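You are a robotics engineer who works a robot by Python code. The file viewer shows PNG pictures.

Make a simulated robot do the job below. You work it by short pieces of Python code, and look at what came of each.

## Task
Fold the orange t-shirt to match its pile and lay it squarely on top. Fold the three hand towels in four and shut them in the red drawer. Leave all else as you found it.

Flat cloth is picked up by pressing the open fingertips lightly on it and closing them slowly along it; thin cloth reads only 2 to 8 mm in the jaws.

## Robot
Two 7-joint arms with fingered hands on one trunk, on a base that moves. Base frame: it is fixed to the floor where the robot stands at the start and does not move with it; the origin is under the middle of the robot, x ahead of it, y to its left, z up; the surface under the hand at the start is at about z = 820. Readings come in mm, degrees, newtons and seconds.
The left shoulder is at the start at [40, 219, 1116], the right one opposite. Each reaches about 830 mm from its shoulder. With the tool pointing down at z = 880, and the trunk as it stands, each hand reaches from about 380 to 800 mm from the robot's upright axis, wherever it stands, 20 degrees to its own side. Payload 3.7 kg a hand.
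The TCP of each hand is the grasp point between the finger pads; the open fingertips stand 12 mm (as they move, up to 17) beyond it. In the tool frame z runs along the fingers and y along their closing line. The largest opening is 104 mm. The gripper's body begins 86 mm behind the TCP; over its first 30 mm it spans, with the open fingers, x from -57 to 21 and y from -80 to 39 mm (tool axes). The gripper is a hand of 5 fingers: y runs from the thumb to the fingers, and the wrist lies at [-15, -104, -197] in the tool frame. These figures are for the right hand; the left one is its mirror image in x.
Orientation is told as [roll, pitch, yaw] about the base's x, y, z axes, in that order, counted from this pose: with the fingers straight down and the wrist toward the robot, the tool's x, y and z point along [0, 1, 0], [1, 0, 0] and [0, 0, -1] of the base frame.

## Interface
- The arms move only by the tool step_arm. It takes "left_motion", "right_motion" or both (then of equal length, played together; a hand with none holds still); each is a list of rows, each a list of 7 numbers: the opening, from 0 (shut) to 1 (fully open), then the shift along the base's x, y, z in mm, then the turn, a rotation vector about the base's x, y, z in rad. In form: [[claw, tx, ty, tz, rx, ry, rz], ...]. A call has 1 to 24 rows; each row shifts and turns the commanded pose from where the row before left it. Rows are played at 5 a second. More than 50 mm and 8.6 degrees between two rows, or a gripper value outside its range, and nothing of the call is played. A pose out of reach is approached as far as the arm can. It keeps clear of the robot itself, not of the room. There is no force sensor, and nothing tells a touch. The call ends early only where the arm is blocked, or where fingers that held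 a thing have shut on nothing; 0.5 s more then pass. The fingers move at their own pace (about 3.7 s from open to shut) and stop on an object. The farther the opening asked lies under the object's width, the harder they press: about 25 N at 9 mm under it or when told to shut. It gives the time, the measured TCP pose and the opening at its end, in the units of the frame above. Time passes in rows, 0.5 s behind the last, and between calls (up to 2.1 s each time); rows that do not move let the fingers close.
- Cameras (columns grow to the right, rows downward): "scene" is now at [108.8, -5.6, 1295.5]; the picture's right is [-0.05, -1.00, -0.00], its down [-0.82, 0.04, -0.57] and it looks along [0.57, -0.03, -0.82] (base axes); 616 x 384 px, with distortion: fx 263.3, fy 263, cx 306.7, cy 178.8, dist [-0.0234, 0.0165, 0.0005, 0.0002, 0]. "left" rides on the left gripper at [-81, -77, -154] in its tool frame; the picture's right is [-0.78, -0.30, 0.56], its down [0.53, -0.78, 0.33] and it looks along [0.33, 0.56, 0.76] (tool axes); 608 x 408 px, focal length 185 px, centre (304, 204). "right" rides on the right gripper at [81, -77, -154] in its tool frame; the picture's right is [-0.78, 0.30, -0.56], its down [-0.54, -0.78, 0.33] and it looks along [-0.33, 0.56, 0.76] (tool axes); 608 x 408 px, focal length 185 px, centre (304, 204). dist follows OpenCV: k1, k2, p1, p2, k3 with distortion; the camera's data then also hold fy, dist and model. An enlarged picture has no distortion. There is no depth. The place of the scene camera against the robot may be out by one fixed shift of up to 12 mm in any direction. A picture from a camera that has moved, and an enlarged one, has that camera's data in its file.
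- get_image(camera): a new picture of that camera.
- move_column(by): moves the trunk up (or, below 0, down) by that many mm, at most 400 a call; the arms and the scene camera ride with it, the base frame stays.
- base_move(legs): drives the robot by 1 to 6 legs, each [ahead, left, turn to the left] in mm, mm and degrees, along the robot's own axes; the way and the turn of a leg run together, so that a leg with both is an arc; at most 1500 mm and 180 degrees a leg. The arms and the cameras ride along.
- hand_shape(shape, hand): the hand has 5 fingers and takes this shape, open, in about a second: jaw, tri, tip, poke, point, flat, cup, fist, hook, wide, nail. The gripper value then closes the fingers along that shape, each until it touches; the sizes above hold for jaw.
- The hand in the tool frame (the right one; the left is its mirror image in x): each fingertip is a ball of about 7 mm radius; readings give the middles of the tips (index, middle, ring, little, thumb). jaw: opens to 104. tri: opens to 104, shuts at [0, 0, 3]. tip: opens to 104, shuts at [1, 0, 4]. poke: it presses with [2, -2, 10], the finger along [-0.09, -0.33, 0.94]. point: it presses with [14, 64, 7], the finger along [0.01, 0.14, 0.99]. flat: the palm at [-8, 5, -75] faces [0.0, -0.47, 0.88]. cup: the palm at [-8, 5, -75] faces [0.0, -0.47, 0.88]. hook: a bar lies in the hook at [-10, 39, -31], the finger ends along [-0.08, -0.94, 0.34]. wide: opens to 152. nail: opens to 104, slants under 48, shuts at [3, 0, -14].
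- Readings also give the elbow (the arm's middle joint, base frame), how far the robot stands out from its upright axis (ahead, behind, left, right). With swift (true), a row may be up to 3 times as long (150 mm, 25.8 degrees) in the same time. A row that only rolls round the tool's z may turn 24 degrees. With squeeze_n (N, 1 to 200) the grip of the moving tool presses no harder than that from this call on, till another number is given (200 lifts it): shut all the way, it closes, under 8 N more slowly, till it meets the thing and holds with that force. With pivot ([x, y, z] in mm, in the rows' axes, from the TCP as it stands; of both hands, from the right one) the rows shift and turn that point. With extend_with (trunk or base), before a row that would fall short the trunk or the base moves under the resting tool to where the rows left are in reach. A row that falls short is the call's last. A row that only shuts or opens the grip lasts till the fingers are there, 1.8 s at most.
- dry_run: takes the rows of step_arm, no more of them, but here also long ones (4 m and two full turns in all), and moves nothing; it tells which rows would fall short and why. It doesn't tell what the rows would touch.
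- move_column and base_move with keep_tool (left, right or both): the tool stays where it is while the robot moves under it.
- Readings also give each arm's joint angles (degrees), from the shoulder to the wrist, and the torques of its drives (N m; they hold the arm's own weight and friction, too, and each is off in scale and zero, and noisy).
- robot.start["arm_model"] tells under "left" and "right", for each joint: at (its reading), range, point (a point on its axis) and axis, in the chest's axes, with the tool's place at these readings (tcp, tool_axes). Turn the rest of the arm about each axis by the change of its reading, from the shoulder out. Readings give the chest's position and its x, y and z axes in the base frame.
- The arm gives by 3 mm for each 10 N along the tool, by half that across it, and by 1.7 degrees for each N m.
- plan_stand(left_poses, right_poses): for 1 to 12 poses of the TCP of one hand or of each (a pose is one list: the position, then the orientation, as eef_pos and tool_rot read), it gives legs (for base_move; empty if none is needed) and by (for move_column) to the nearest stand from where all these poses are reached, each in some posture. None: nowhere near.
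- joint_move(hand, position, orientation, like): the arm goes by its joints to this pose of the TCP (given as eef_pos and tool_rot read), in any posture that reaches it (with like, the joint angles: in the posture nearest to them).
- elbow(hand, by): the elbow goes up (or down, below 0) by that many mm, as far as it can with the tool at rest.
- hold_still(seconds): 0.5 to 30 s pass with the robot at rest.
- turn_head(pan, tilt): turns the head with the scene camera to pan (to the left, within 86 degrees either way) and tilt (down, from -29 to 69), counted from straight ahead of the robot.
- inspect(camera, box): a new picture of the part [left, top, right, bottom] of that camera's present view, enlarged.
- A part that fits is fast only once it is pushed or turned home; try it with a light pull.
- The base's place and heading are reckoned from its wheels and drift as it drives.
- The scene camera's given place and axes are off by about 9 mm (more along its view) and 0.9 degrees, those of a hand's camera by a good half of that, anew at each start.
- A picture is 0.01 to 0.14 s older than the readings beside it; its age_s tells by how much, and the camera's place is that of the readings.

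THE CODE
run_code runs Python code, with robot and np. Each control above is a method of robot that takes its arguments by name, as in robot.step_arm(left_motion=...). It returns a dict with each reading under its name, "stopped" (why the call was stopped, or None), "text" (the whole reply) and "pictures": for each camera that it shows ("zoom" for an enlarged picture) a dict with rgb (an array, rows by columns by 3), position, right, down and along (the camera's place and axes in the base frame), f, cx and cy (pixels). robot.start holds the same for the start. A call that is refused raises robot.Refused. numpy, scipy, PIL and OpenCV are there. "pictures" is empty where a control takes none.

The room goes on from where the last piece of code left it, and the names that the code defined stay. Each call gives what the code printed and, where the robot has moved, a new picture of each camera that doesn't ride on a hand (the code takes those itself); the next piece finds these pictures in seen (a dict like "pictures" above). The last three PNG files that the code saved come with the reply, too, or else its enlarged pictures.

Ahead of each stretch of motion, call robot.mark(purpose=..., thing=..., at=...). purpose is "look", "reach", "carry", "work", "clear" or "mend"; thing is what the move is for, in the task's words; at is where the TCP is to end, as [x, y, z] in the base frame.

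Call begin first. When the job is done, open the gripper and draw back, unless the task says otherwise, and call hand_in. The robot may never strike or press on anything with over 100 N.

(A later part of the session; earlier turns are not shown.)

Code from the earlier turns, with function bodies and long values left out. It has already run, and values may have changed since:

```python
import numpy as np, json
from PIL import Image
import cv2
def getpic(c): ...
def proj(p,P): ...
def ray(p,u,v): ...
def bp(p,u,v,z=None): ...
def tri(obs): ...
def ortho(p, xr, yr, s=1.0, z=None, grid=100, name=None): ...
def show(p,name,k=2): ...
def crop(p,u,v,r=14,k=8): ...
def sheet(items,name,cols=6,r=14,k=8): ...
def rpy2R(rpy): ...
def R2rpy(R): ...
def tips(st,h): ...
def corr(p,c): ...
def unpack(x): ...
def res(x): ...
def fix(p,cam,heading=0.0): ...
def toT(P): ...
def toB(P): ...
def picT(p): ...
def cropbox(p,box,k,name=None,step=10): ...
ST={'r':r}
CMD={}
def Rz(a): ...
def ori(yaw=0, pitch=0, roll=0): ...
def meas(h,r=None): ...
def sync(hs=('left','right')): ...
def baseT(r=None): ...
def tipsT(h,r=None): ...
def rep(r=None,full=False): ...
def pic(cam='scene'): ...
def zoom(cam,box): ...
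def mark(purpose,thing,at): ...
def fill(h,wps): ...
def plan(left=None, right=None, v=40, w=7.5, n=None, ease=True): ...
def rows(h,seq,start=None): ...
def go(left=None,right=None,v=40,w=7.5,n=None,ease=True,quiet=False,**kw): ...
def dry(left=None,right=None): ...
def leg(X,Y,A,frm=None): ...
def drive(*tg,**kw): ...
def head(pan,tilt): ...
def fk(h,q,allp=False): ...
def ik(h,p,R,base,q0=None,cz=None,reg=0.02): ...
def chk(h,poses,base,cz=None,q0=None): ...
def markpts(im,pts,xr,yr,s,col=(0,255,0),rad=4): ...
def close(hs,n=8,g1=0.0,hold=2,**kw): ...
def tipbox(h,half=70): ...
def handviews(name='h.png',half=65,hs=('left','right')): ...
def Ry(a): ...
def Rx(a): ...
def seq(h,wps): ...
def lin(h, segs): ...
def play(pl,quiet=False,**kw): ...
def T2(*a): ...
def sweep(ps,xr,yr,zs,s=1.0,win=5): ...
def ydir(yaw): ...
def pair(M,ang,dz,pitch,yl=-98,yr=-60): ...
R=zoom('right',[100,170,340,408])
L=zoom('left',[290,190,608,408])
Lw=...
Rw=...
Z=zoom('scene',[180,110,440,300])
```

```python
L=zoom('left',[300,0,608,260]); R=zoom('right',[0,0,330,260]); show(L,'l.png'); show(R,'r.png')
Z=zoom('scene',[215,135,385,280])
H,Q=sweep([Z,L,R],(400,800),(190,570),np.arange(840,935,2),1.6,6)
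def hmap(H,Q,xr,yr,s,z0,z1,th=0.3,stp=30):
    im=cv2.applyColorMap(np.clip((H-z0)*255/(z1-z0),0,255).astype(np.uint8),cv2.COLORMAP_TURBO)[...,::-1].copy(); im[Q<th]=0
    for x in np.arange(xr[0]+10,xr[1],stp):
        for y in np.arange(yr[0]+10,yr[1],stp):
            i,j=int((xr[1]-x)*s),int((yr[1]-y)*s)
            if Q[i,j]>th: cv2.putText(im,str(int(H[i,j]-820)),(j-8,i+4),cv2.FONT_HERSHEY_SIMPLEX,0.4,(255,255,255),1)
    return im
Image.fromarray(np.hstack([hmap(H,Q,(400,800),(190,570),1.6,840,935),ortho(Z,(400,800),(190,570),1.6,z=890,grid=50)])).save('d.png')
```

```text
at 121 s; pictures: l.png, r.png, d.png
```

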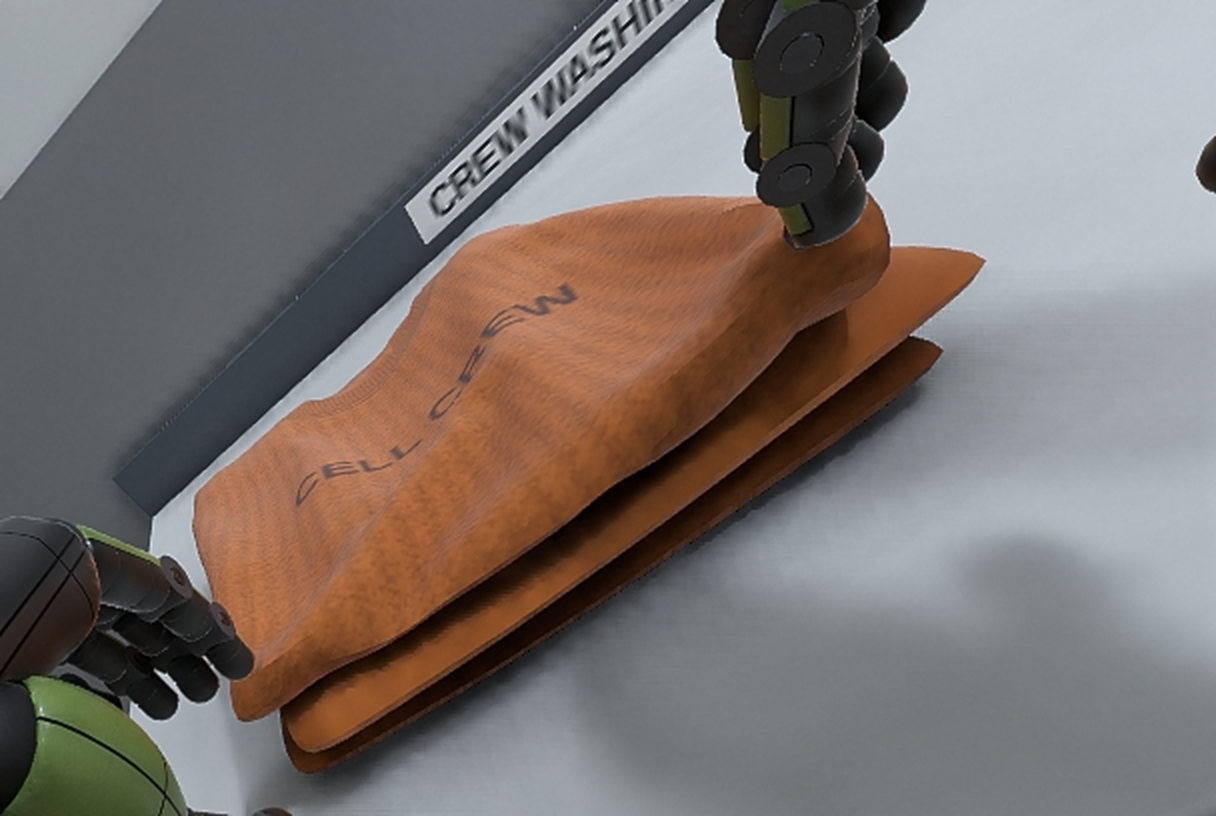

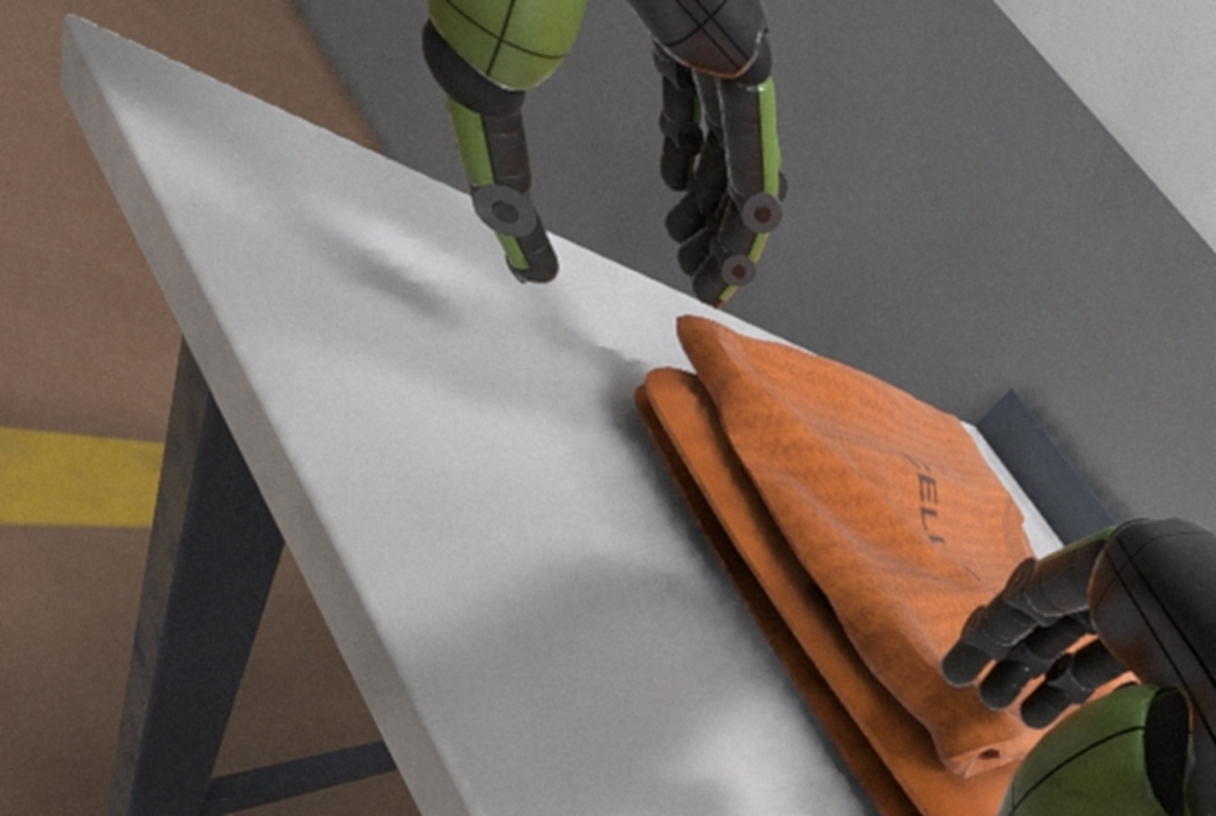

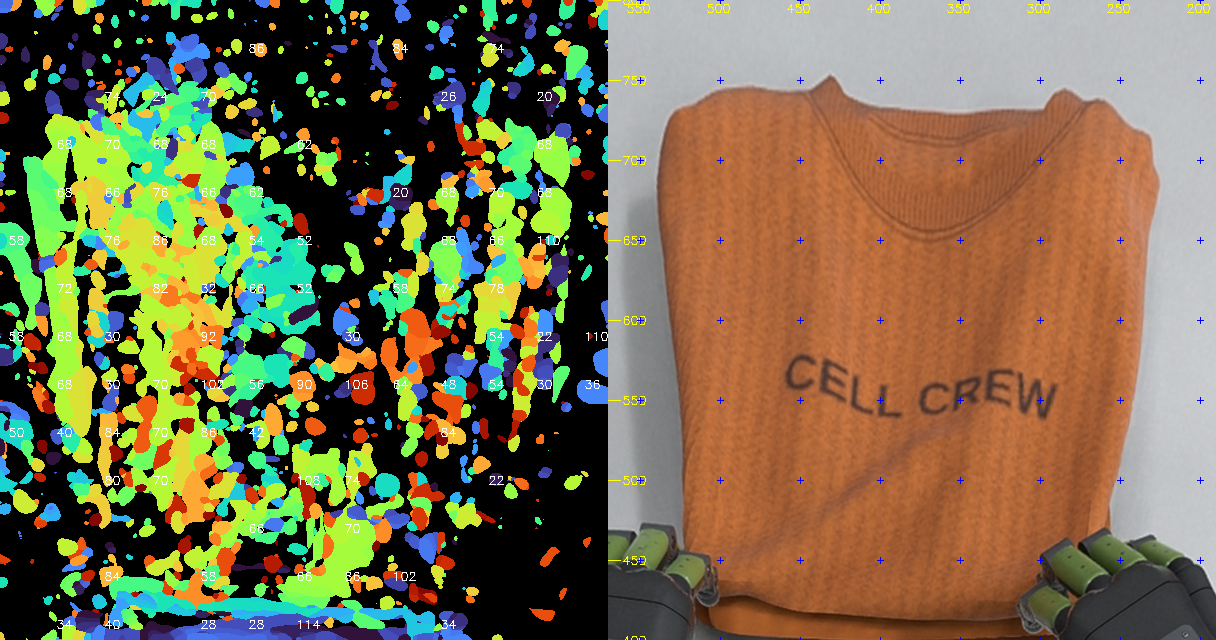

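```python
mark('reach','orange t-shirt: its sides',(700,385,915))
ST['r']=robot.hand_shape(shape='flat',hand='left'); ST['r']=robot.hand_shape(shape='flat',hand='right')
CMD['left'][2]=1.0;CMD['right'][2]=1.0; sync(); rep(full=True)
nT=np.array([0,-0.47,0.883]);fT=np.array([0,0.883,0.47])
def flatR(f,n):
    f=np.array(f,float);f/=np.linalg.norm(f);n=np.array(n,float);n-=f*(n@f);n/=np.linalg.norm(n)
    A=np.stack([fT/np.linalg.norm(fT),nT/np.linalg.norm(nT),np.cross(fT,nT)/np.linalg.norm(np.cross(fT,nT))],1); B=np.stack([f,n,np.cross(f,n)],1); return B@A.T
for h in ('left','right'):
    t=np.array(ST['r'][h+'_fingertips']); print(h,'along',t@fT,'normal',t@nT,'x',t[:,0])
print(np.array([-8,5,-75])@fT,np.array([-8,5,-75])@nT)
L=pic('left');R=pic('right');Image.fromarray(np.hstack([L['rgb'],R['rgb']])).save('h.png')
```

```text
t 122.9 stopped: None base [ 63.39 379.48  -0.3 ] chest z 1228.7
  left T [393.2 512.5 901.8] rpy [  0.4 -24.8  -6.8] err [0. 0. 0.] w 96.0 tipz [964.7 964.2 965.2 966.5 967.8] elb [ 241.  838. 1071.]
    q [41.9, 52.3, -101.9, 143.8, -29.7, -88.6, 92.4] tq [7.07, 3.6, 3.09, 4.08, -1.22, -0.01, 0.05] tips [[-11.2, 95.6, -25.2], [11.1, 105.2, -20.1], [32.6, 97.8, -24.4], [54.9, 75.4, -36.0], [-40.4, 56.1, -47.1]]
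  right T [381.5 285.7 903.4] rpy [ -6.1 -23.5  34.9] err [0. 0. 0.] w 96.0 tipz [956.9 955.3 963.  963.7 964.3] elb [ 226.  -99. 1091.]
    q [42.4, 58.2, -98.0, 143.8, -24.6, -62.1, 74.7] tq [7.01, 4.32, 3.11, 5.15, -0.88, 0.15, 0.12] tips [[11.4, 92.5, -19.4], [-11.0, 98.9, -12.5], [-31.6, 95.0, -20.4], [-52.5, 70.1, -29.9], [45.0, 54.4, -47.8]]
left along [72.57 83.44 74.89 49.66 27.4 ] normal [-67.18 -67.19 -67.51 -67.23 -67.96] x [-11.2  11.1  32.6  54.9 -40.4]
right along [72.56 81.45 74.3  47.85 25.57] normal [-60.61 -57.52 -62.66 -59.35 -67.78] x [ 11.4 -11.  -31.6 -52.5  45. ]
-30.834999999999997 -68.575
at 123 s; pictures: scene, h.png
```

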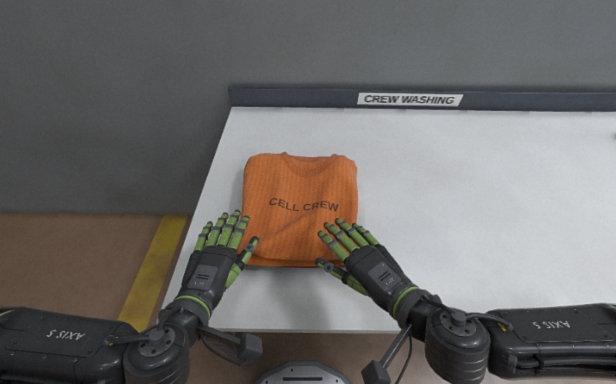

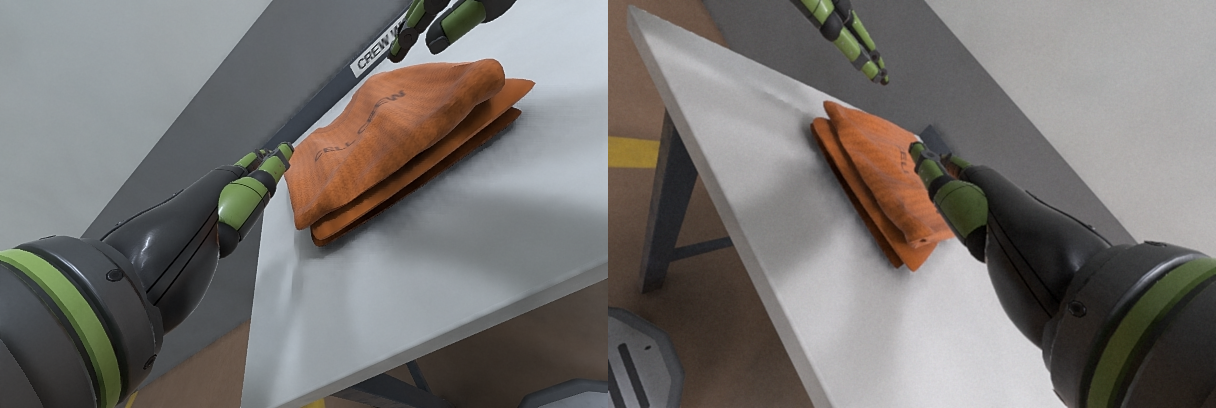

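```python
PALM={'left':np.array([8,5,-75.]),'right':np.array([-8,5,-75.])}
def chop(h,roll,tilt=8,yaw=0):
    s=1 if h=='left' else -1
    f=Rz(yaw)@np.array([np.cos(np.radians(tilt)),0,-np.sin(np.radians(tilt))]); n=Rz(yaw)@np.array([0,-s*np.sin(np.radians(roll)),-np.cos(np.radians(roll))]); return flatR(f,n)
def tcp_for(h,palm,R): return np.array(palm,float)-R@PALM[h]
Lw=[];Rw=[]
for palm_dy,x,z,roll in ((175,480,975,30),(200,600,965,70),(198,637,922,90)):
    Rl=chop('left',roll);Rr=chop('right',roll)
    Lw.append((tcp_for('left',(x,385+palm_dy,z),Rl),Rl)); Rw.append((tcp_for('right',(x,385-palm_dy,z),Rr),Rr))
pl=plan(left=Lw,right=Rw,v=40)
for h in pl:
    t=np.array(ST['r'][h+'_fingertips'])
    for p,R_,g in pl[h][::2]+[pl[h][-1]]: print(h,p.round(0),(p+t@R_.T)[3].round(0),(p+t@R_.T)[1].round(0))
chk('left',Lw,baseT());chk('right',Rw,baseT())
_=dry(left=Lw,right=Rw)
```

```text
left [401. 513. 902.] [460. 565. 964.] [489. 518. 964.]
left [429. 516. 905.] [487. 579. 956.] [518. 534. 962.]
left [461. 518. 909.] [518. 591. 948.] [552. 548. 960.]
left [497. 519. 915.] [551. 599. 940.] [587. 560. 957.]
left [541. 518. 925.] [592. 604. 930.] [629. 572. 955.]
left [591. 518. 939.] [639. 604. 922.] [677. 581. 954.]
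left [633. 518. 945.] [678. 599. 907.] [717. 585. 943.]
left [663. 515. 931.] [705. 585. 873.] [745. 583. 912.]
left [669. 514. 926.] [710. 582. 864.] [750. 582. 903.]
right [390. 281. 904.] [460. 263. 962.] [469. 315. 956.]
right [423. 267. 906.] [491. 227. 954.] [509. 278. 956.]
right [459. 256. 910.] [521. 198. 945.] [548. 243. 954.]
right [497. 252. 915.] [550. 178. 935.] [585. 216. 949.]
right [542. 252. 925.] [590. 173. 926.] [627. 204. 948.]
right [592. 252. 939.] [637. 174. 920.] [675. 197. 949.]
right [633. 252. 945.] [676. 180. 907.] [714. 194. 941.]
right [663. 255. 931.] [704. 193. 875.] [743. 197. 912.]
right [669. 256. 926.] [709. 196. 867.] [748. 198. 903.]
   left [503. 519. 916.] err 0.0 [ 47.  60. -87. 130. -11. -58. 120.] elb [ 235.  863. 1110.]
   left [628. 518. 945.] err 0.0 [ 33.  50. -59. 102. -14. -21. 148.] elb [ 230.  832. 1053.]
   left [669. 514. 926.] err 0.0 [ 21.  33. -38.  84. -16.  -3. 149.] elb [218. 762. 981.]
   right [503. 251. 916.] err 0.0 [ 40.  57. -78. 129.  -9. -59. 114.] elb [ 225.  -94. 1088.]
   right [628. 252. 945.] err 0.0 [ 30.  47. -54. 102.  -8. -21. 138.] elb [ 224.  -59. 1037.]
   right [669. 256. 926.] err 0.0 [ 22.  31. -38.  84.  -9.  -3. 140.] elb [217.   7. 978.]
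every row is in reach
left fingertips at the last pose, as now bent (base frame): [[543.0, 772.0, 926.0], [550.0, 774.0, 903.0], [539.0, 771.0, 883.0], [512.0, 763.0, 864.0], [503.0, 760.0, 962.0]]
right fingertips at the last pose, as now bent (base frame): [[654.0, 401.0, 927.0], [659.0, 406.0, 903.0], [651.0, 397.0, 884.0], [622.0, 393.0, 866.0], [616.0, 383.0, 967.0]]
at 123 s; pictures: scene
```

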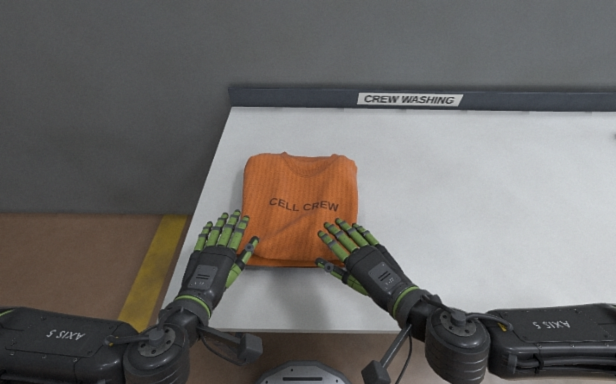

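```python
ok=play(pl); rep(full=True)
L=pic('left');R=pic('right');Image.fromarray(np.hstack([L['rgb'],R['rgb']])).resize((1824,612),Image.LANCZOS).save('h.png')
Z=zoom('scene',[180,110,440,300]); show(Z,'z.png')
```

```text
t 126.6 stopped: None base [ 63.39 379.48  -0.3 ] chest z 1228.7
  left T [668.6 515.4 925.4] rpy [-86.3   6.7  28.3] err [-0.   1.  -0.2] w 96.0 tipz [927.  903.4 883.2 864.5 961.1] elb [217. 762. 981.]
  right T [668.6 255.3 925.3] rpy [ 86.5   7.  -28.5] err [-0.  -0.2 -0.3] w 0.0 tipz [926.6 902.7 883.4 863.9 960.8] elb [219.   5. 977.]
t 126.6 stopped: None base [ 63.39 379.48  -0.3 ] chest z 1228.7
  left T [668.6 515.4 925.4] rpy [-86.3   6.7  28.3] err [-0.   1.  -0.2] w 96.0 tipz [927.  903.4 883.2 864.5 961.1] elb [217. 762. 981.]
    q [21.4, 33.0, -37.7, 84.2, -21.7, -2.4, 153.8] tq [11.79, 3.67, 4.31, 4.41, -0.21, 0.7, -0.05] tips [[-11.2, 95.6, -25.2], [11.1, 105.2, -20.1], [32.6, 97.8, -24.4], [54.9, 75.4, -36.0], [-39.6, 56.0, -46.5]]
  right T [668.6 255.3 925.3] rpy [ 86.5   7.  -28.5] err [-0.  -0.2 -0.3] w 0.0 tipz [926.6 902.7 883.4 863.9 960.8] elb [219.   5. 977.]
    q [21.2, 31.5, -37.5, 84.7, -18.6, -3.8, 149.9] tq [12.67, 3.64, 3.59, 5.53, -0.08, 0.57, -0.15] tips [[11.7, 96.5, -24.5], [-11.0, 105.7, -19.3], [-31.8, 97.6, -24.4], [-54.9, 75.5, -36.7], [39.9, 56.5, -46.5]]
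at 127 s; pictures: scene, h.png, z.png
```

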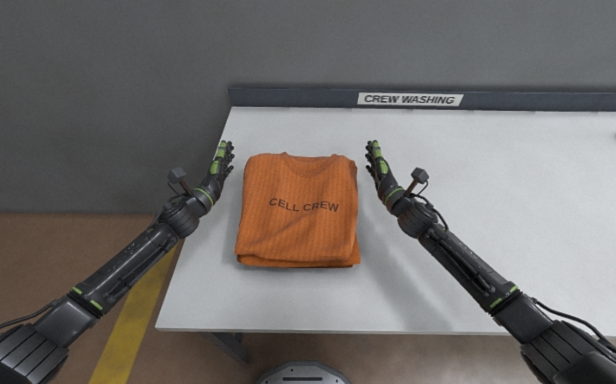

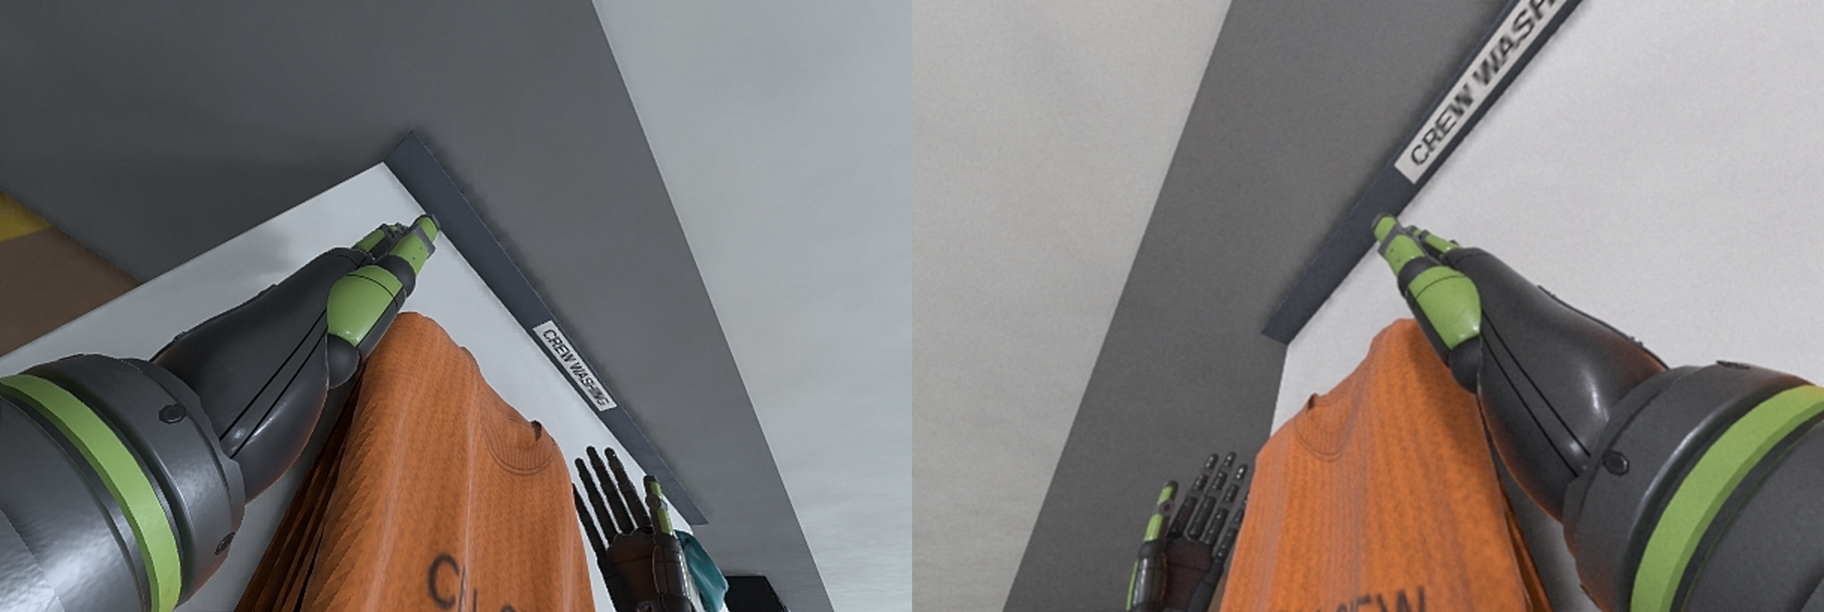

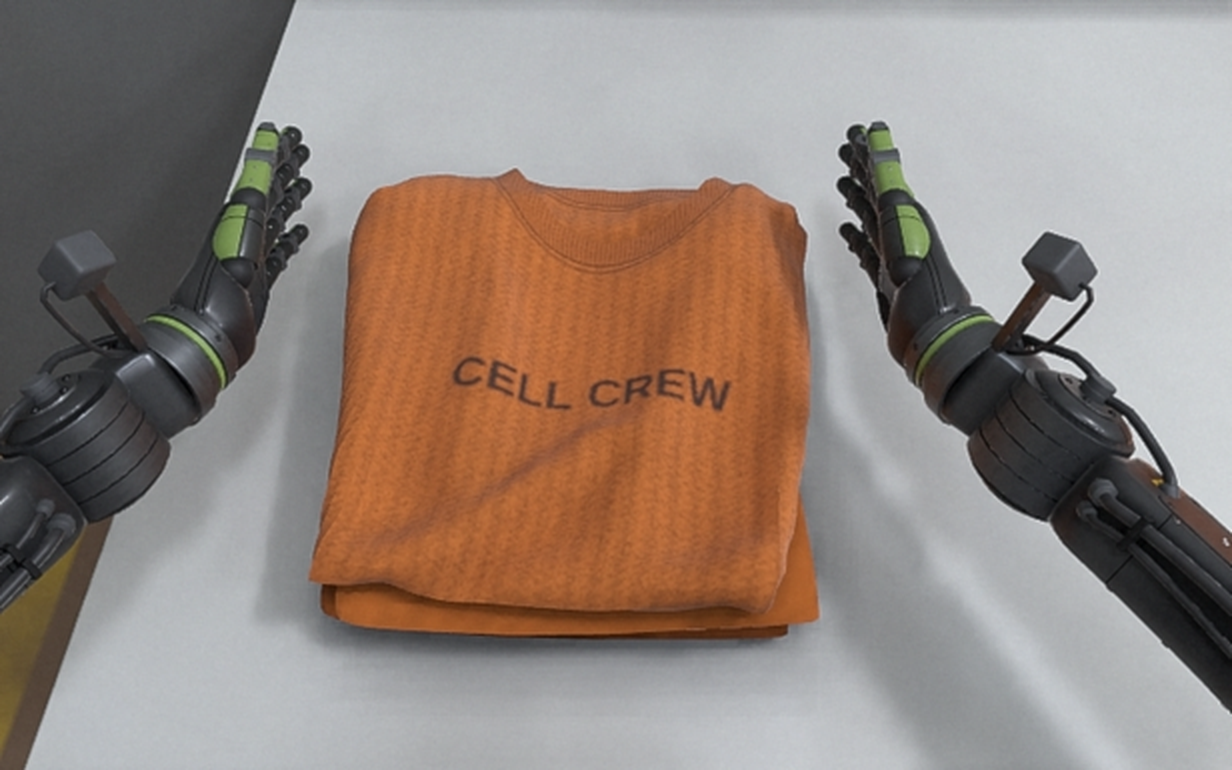

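```python
mark('work','orange t-shirt: square its sides',(669,448,927))
go(left=[(CMD['left'][0]+[0,-66,2],)],right=[(CMD['right'][0]+[0,66,2],)],v=13)
Z=zoom('scene',[180,110,440,300]); show(Z,'z.png'); _=ortho(Z,(380,820),(170,610),1.5,z=890,grid=50,name='o.png')
```

```text
t 128.5 stopped: None base [ 63.39 379.48  -0.3 ] chest z 1228.7
  left T [668.6 449.  927.1] rpy [-86.2   6.6  28.4] err [-0.   0.6 -0.5] w 96.0 tipz [928.9 905.3 885.2 866.5 963. ] elb [229. 722. 965.]
  right T [668.4 320.8 927.4] rpy [ 86.2   6.8 -28.7] err [-0.2 -0.8 -0.2] w 0.0 tipz [929.2 905.3 885.9 867.6 963.3] elb [228.  48. 960.]
at 128 s; pictures: scene, z.png, o.png
```

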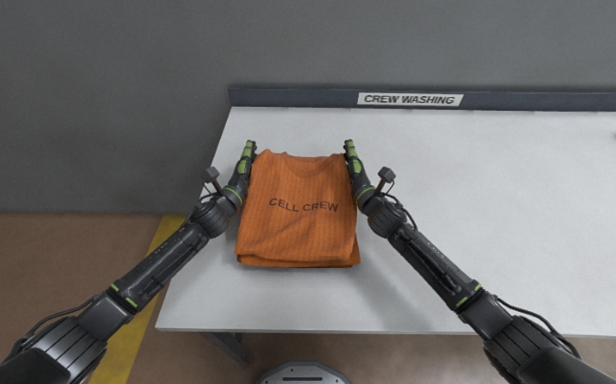

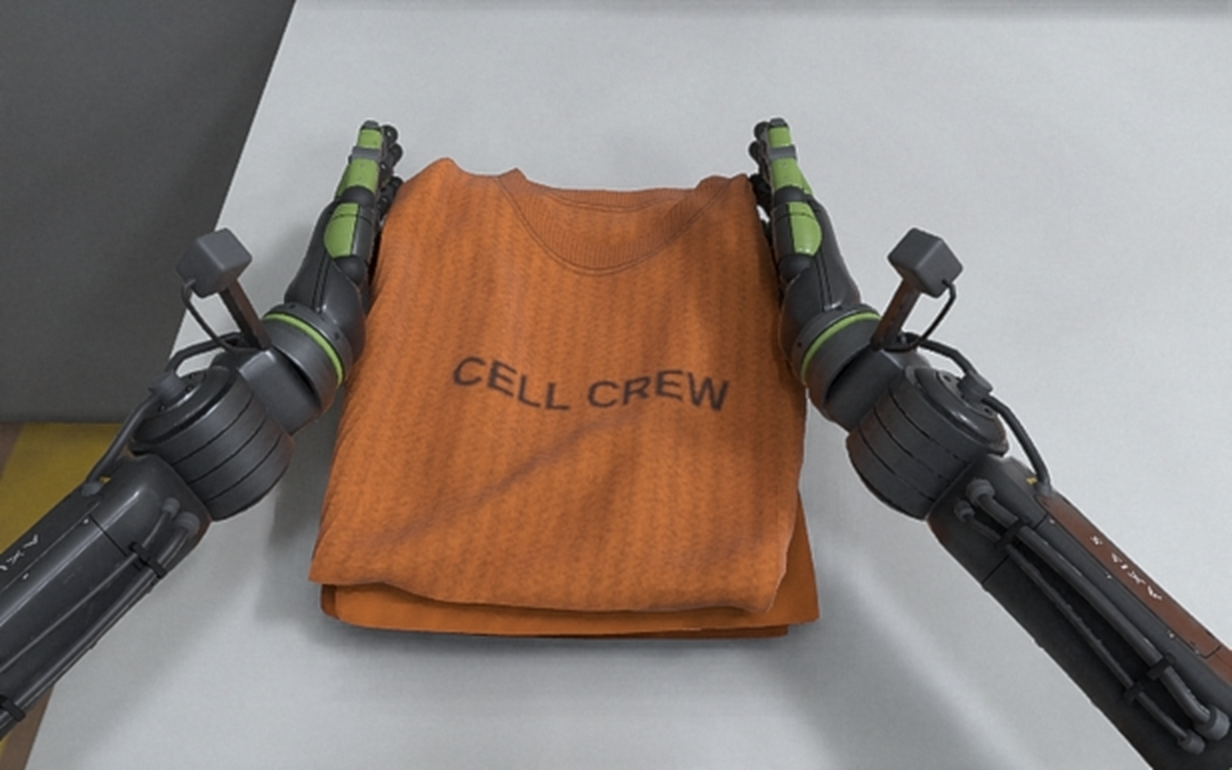

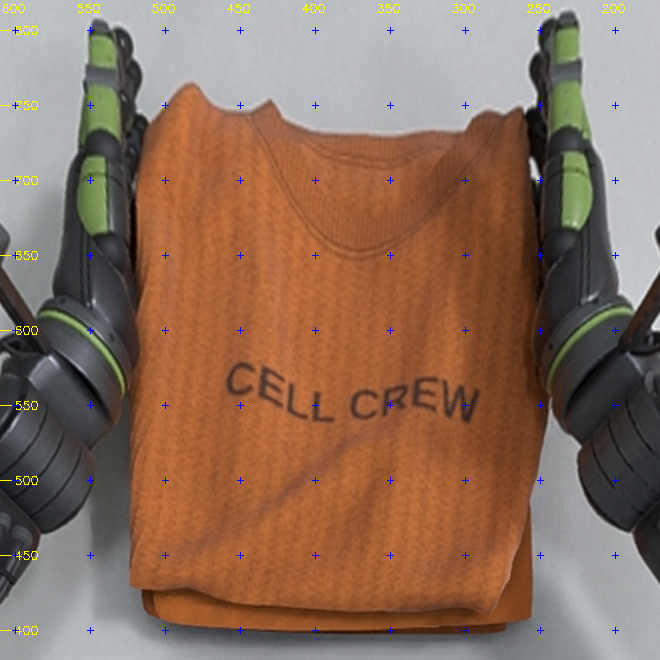

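```python
mark('clear','orange t-shirt',(560,520,940))
Lw=[];Rw=[]
for palm_dy,x,z,roll in ((160,637,926,90),(185,620,975,70),(190,560,1010,30)):
    Rl=chop('left',roll);Rr=chop('right',roll)
    Lw.append((tcp_for('left',(x,385+palm_dy,z),Rl),Rl)); Rw.append((tcp_for('right',(x,385-palm_dy,z),Rr),Rr))
go(left=Lw,right=Rw,v=30)
Z=zoom('scene',[215,135,385,280]); show(Z,'z.png'); _=ortho(Z,(380,820),(170,610),1.5,z=890,grid=50,name='o.png')
L=pic('left');R=pic('right');Image.fromarray(np.hstack([L['rgb'],R['rgb']])).resize((1824,612),Image.LANCZOS).save('h.png')
```

```text
t 131.6 stopped: None base [ 63.39 379.48  -0.3 ] chest z 1228.7
  left T [583.2 533.7 950.7] rpy [-31.3 -16.3  14.2] err [ 0.4  0.1 -0.4] w 96.0 tipz [1003.8  991.2  981.9  973.9 1024.3] elb [ 259.  856. 1126.]
  right T [583.1 236.  951.8] rpy [ 31.3 -16.3 -14. ] err [ 0.3 -0.4  0.7] w 0.0 tipz [1004.8  991.8  983.3  975.5 1025.7] elb [ 264.  -90. 1119.]
at 132 s; pictures: scene, z.png, o.png, h.png
```

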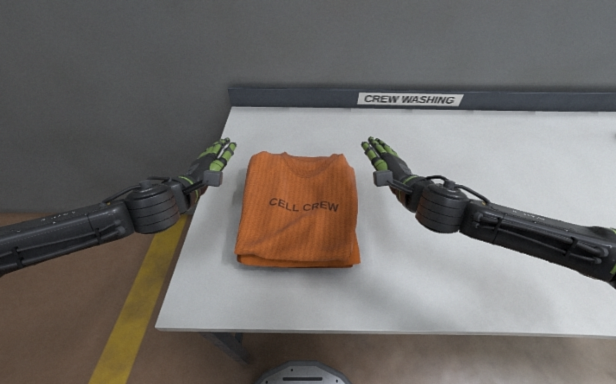

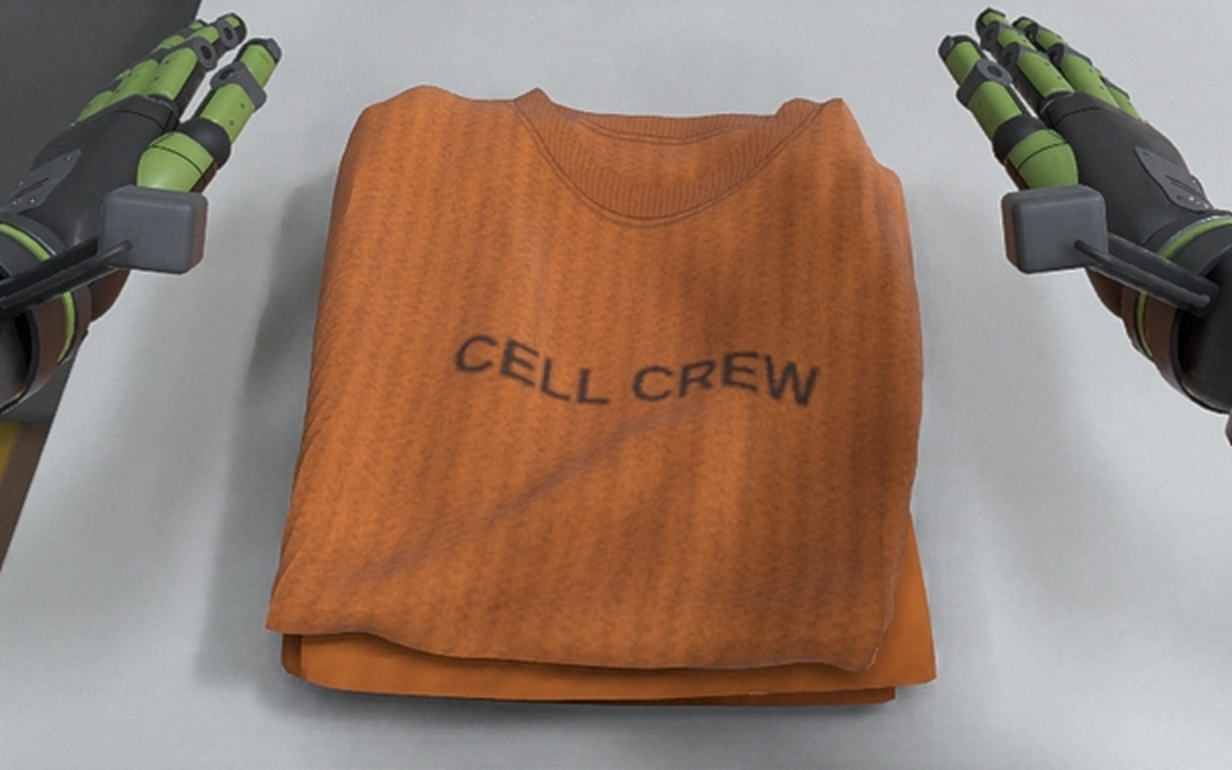

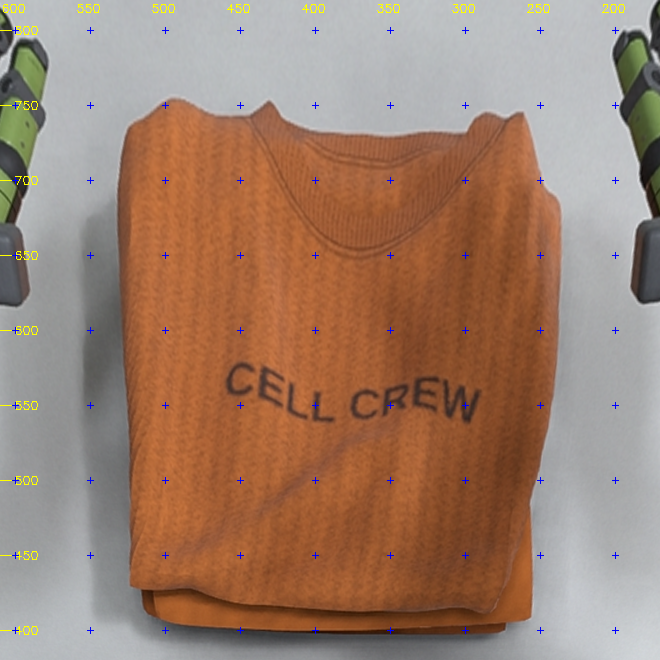

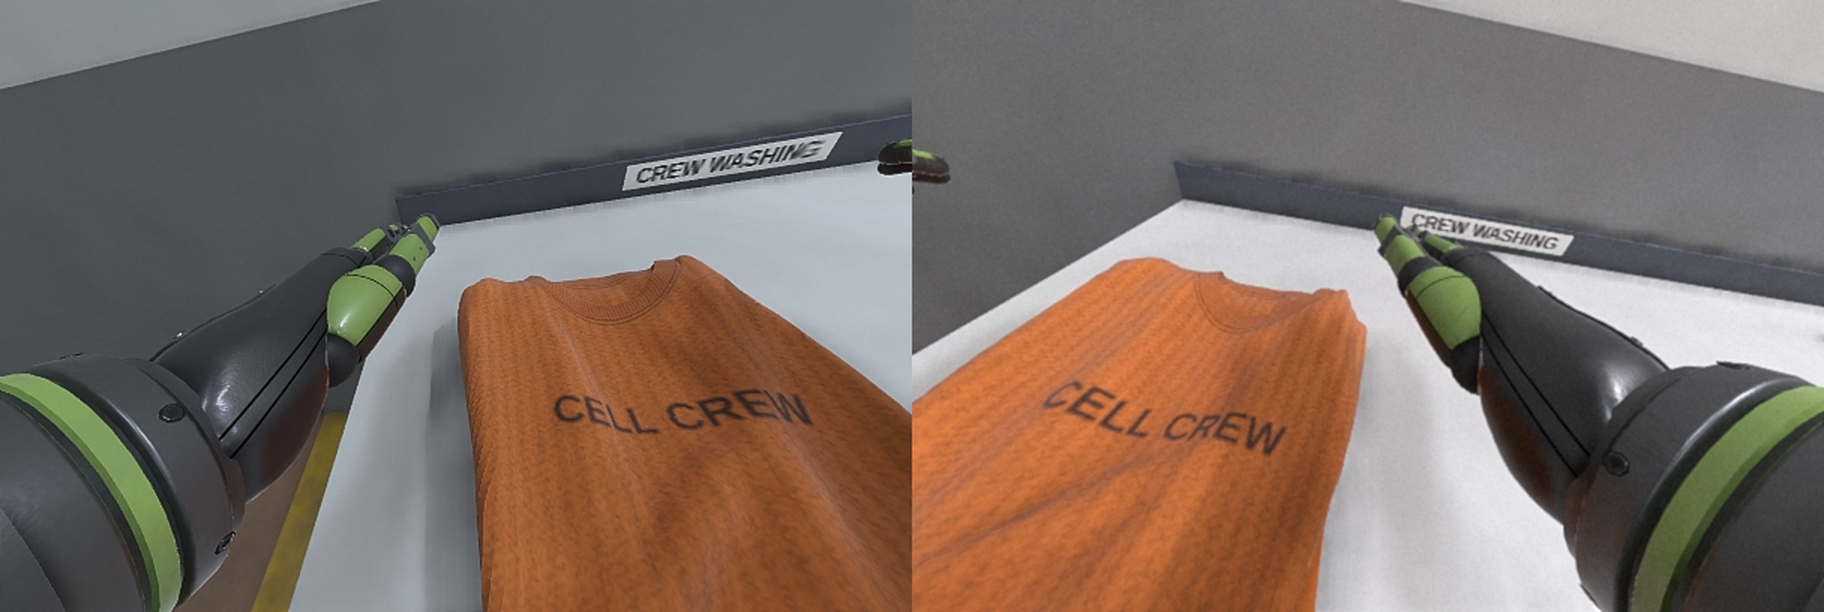

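```python
k=2/1.5
print('L sh',T2((Z,425,88),(L,487*k,278*k),(R,(1150-912)*k,258*k)),'R sh',T2((Z,840,100),(L,685*k,256*k),(R,(1343-912)*k,290*k)),'W',T2((Z,818,370),(L,800*k,397*k),(R,(1285-912)*k,428*k)),'neck',T2((Z,650,225),(L,612*k,324*k),(R,(1240-912)*k,333*k)))
mark('reach','hand towels',(560,-700,950))
drive((40,-720,0))
S=pic(); show(S,'s.png'); _=ortho(S,(250,1120),(-1280,-300),1.2,z=830,grid=50,name='o.png')
```

```text
L sh (array([747., 493., 895.]), array([0.9, 1.6, 1.3])) R sh (array([741., 262., 893.]), array([0.6, 0.6, 0.6])) W (array([566., 288., 881.]), array([1.4, 0.7, 0.8])) neck (array([677., 367., 861.]), array([1.1, 1.2, 0.4]))
t 137.8 stopped: None base [  42.78 -718.43    0.3 ] chest z 1228.9
  left T [ 561.8 -561.   950.4] rpy [-31.3 -16.3  14.4] err [0. 0. 0.] w 96.0 tipz [1003.5  990.9  981.6  973.6 1024. ] elb [ 236. -241. 1126.]
  right T [ 563.3 -858.9  951.9] rpy [ 31.3 -16.3 -13.8] err [0. 0. 0.] w 0.0 tipz [1004.9  991.9  983.4  975.6 1025.8] elb [  246. -1188.  1119.]
at 138 s; pictures: scene, s.png, o.png
```

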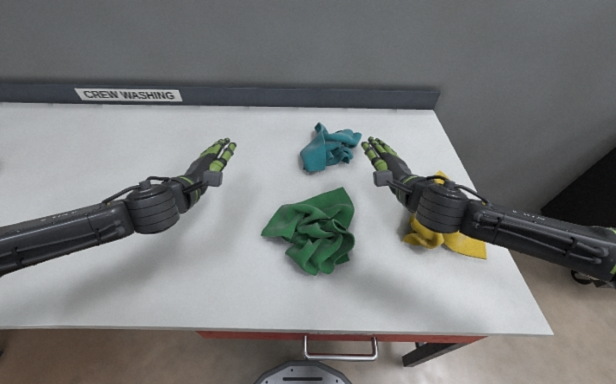

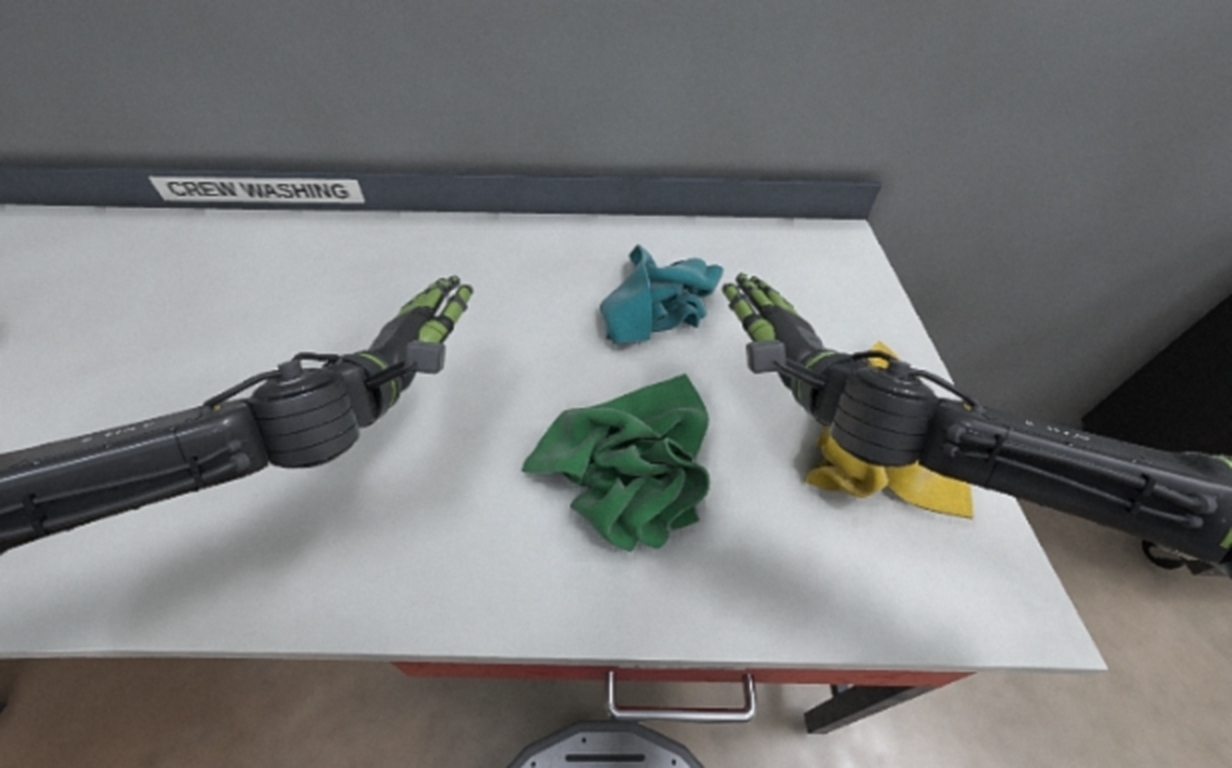

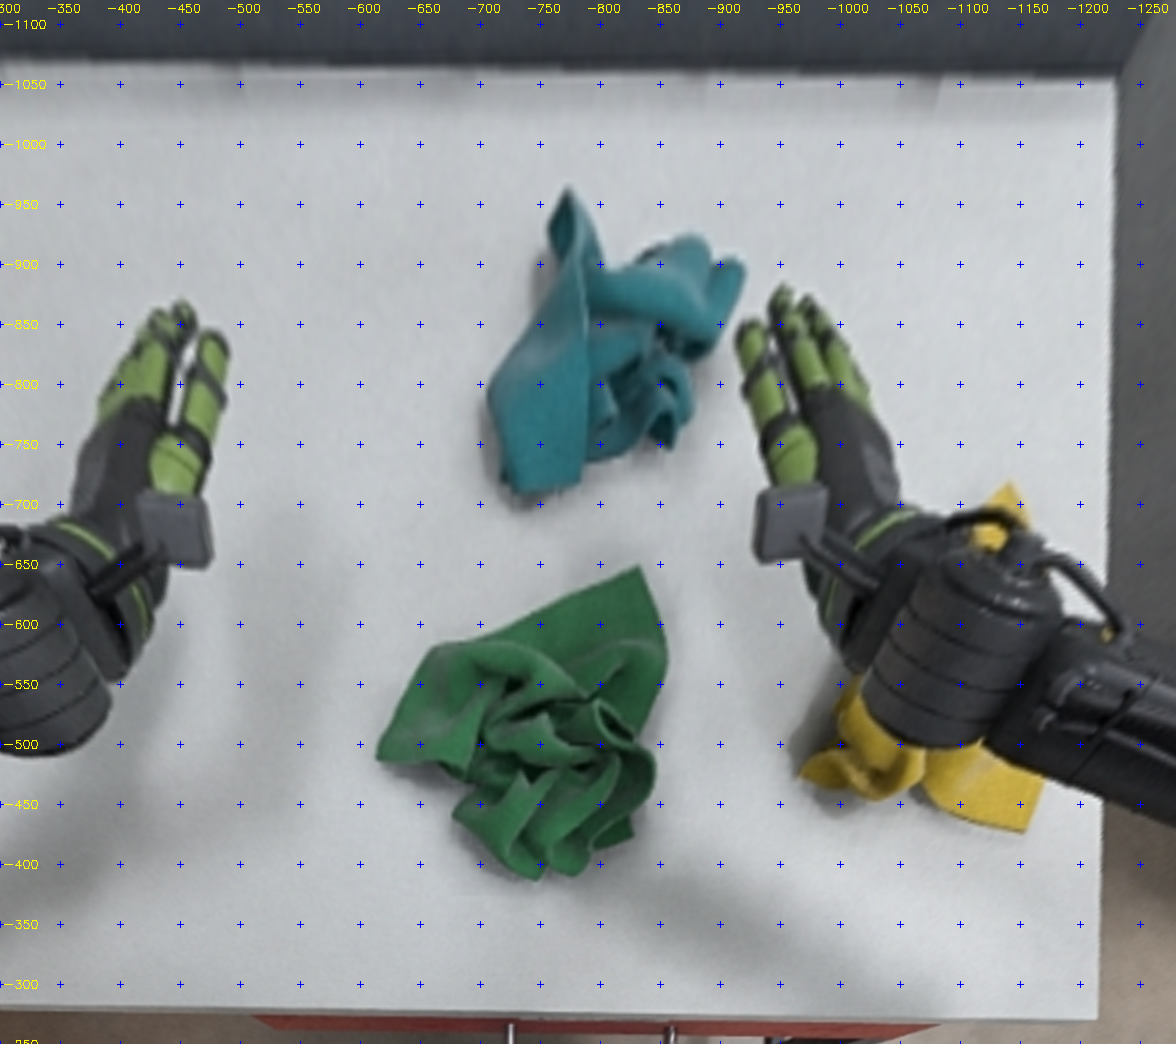

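```python
def zoomat(cam,P,rad):
    p=pic(cam); uv,z=proj(p,np.array(P,float)); r_=rad*p['f']/z; H_,W_=p['rgb'].shape[:2]
    hh=min(r_,H_/2); hw=min(hh*W_/H_,W_/2); u=np.clip(uv[0],hw,W_-hw); v=np.clip(uv[1],hh,H_-hh)
    return zoom(cam,[u-hw,v-hh,u+hw,v+hh])
ZG=zoomat('scene',(520,-740,835),135); show(ZG,'z.png')
LG=zoomat('left',(520,-740,835),150); show(LG,'l.png'); RG=zoomat('right',(520,-740,835),150); show(RG,'r.png')
```

```text
at 138 s; pictures: z.png, l.png, r.png
```

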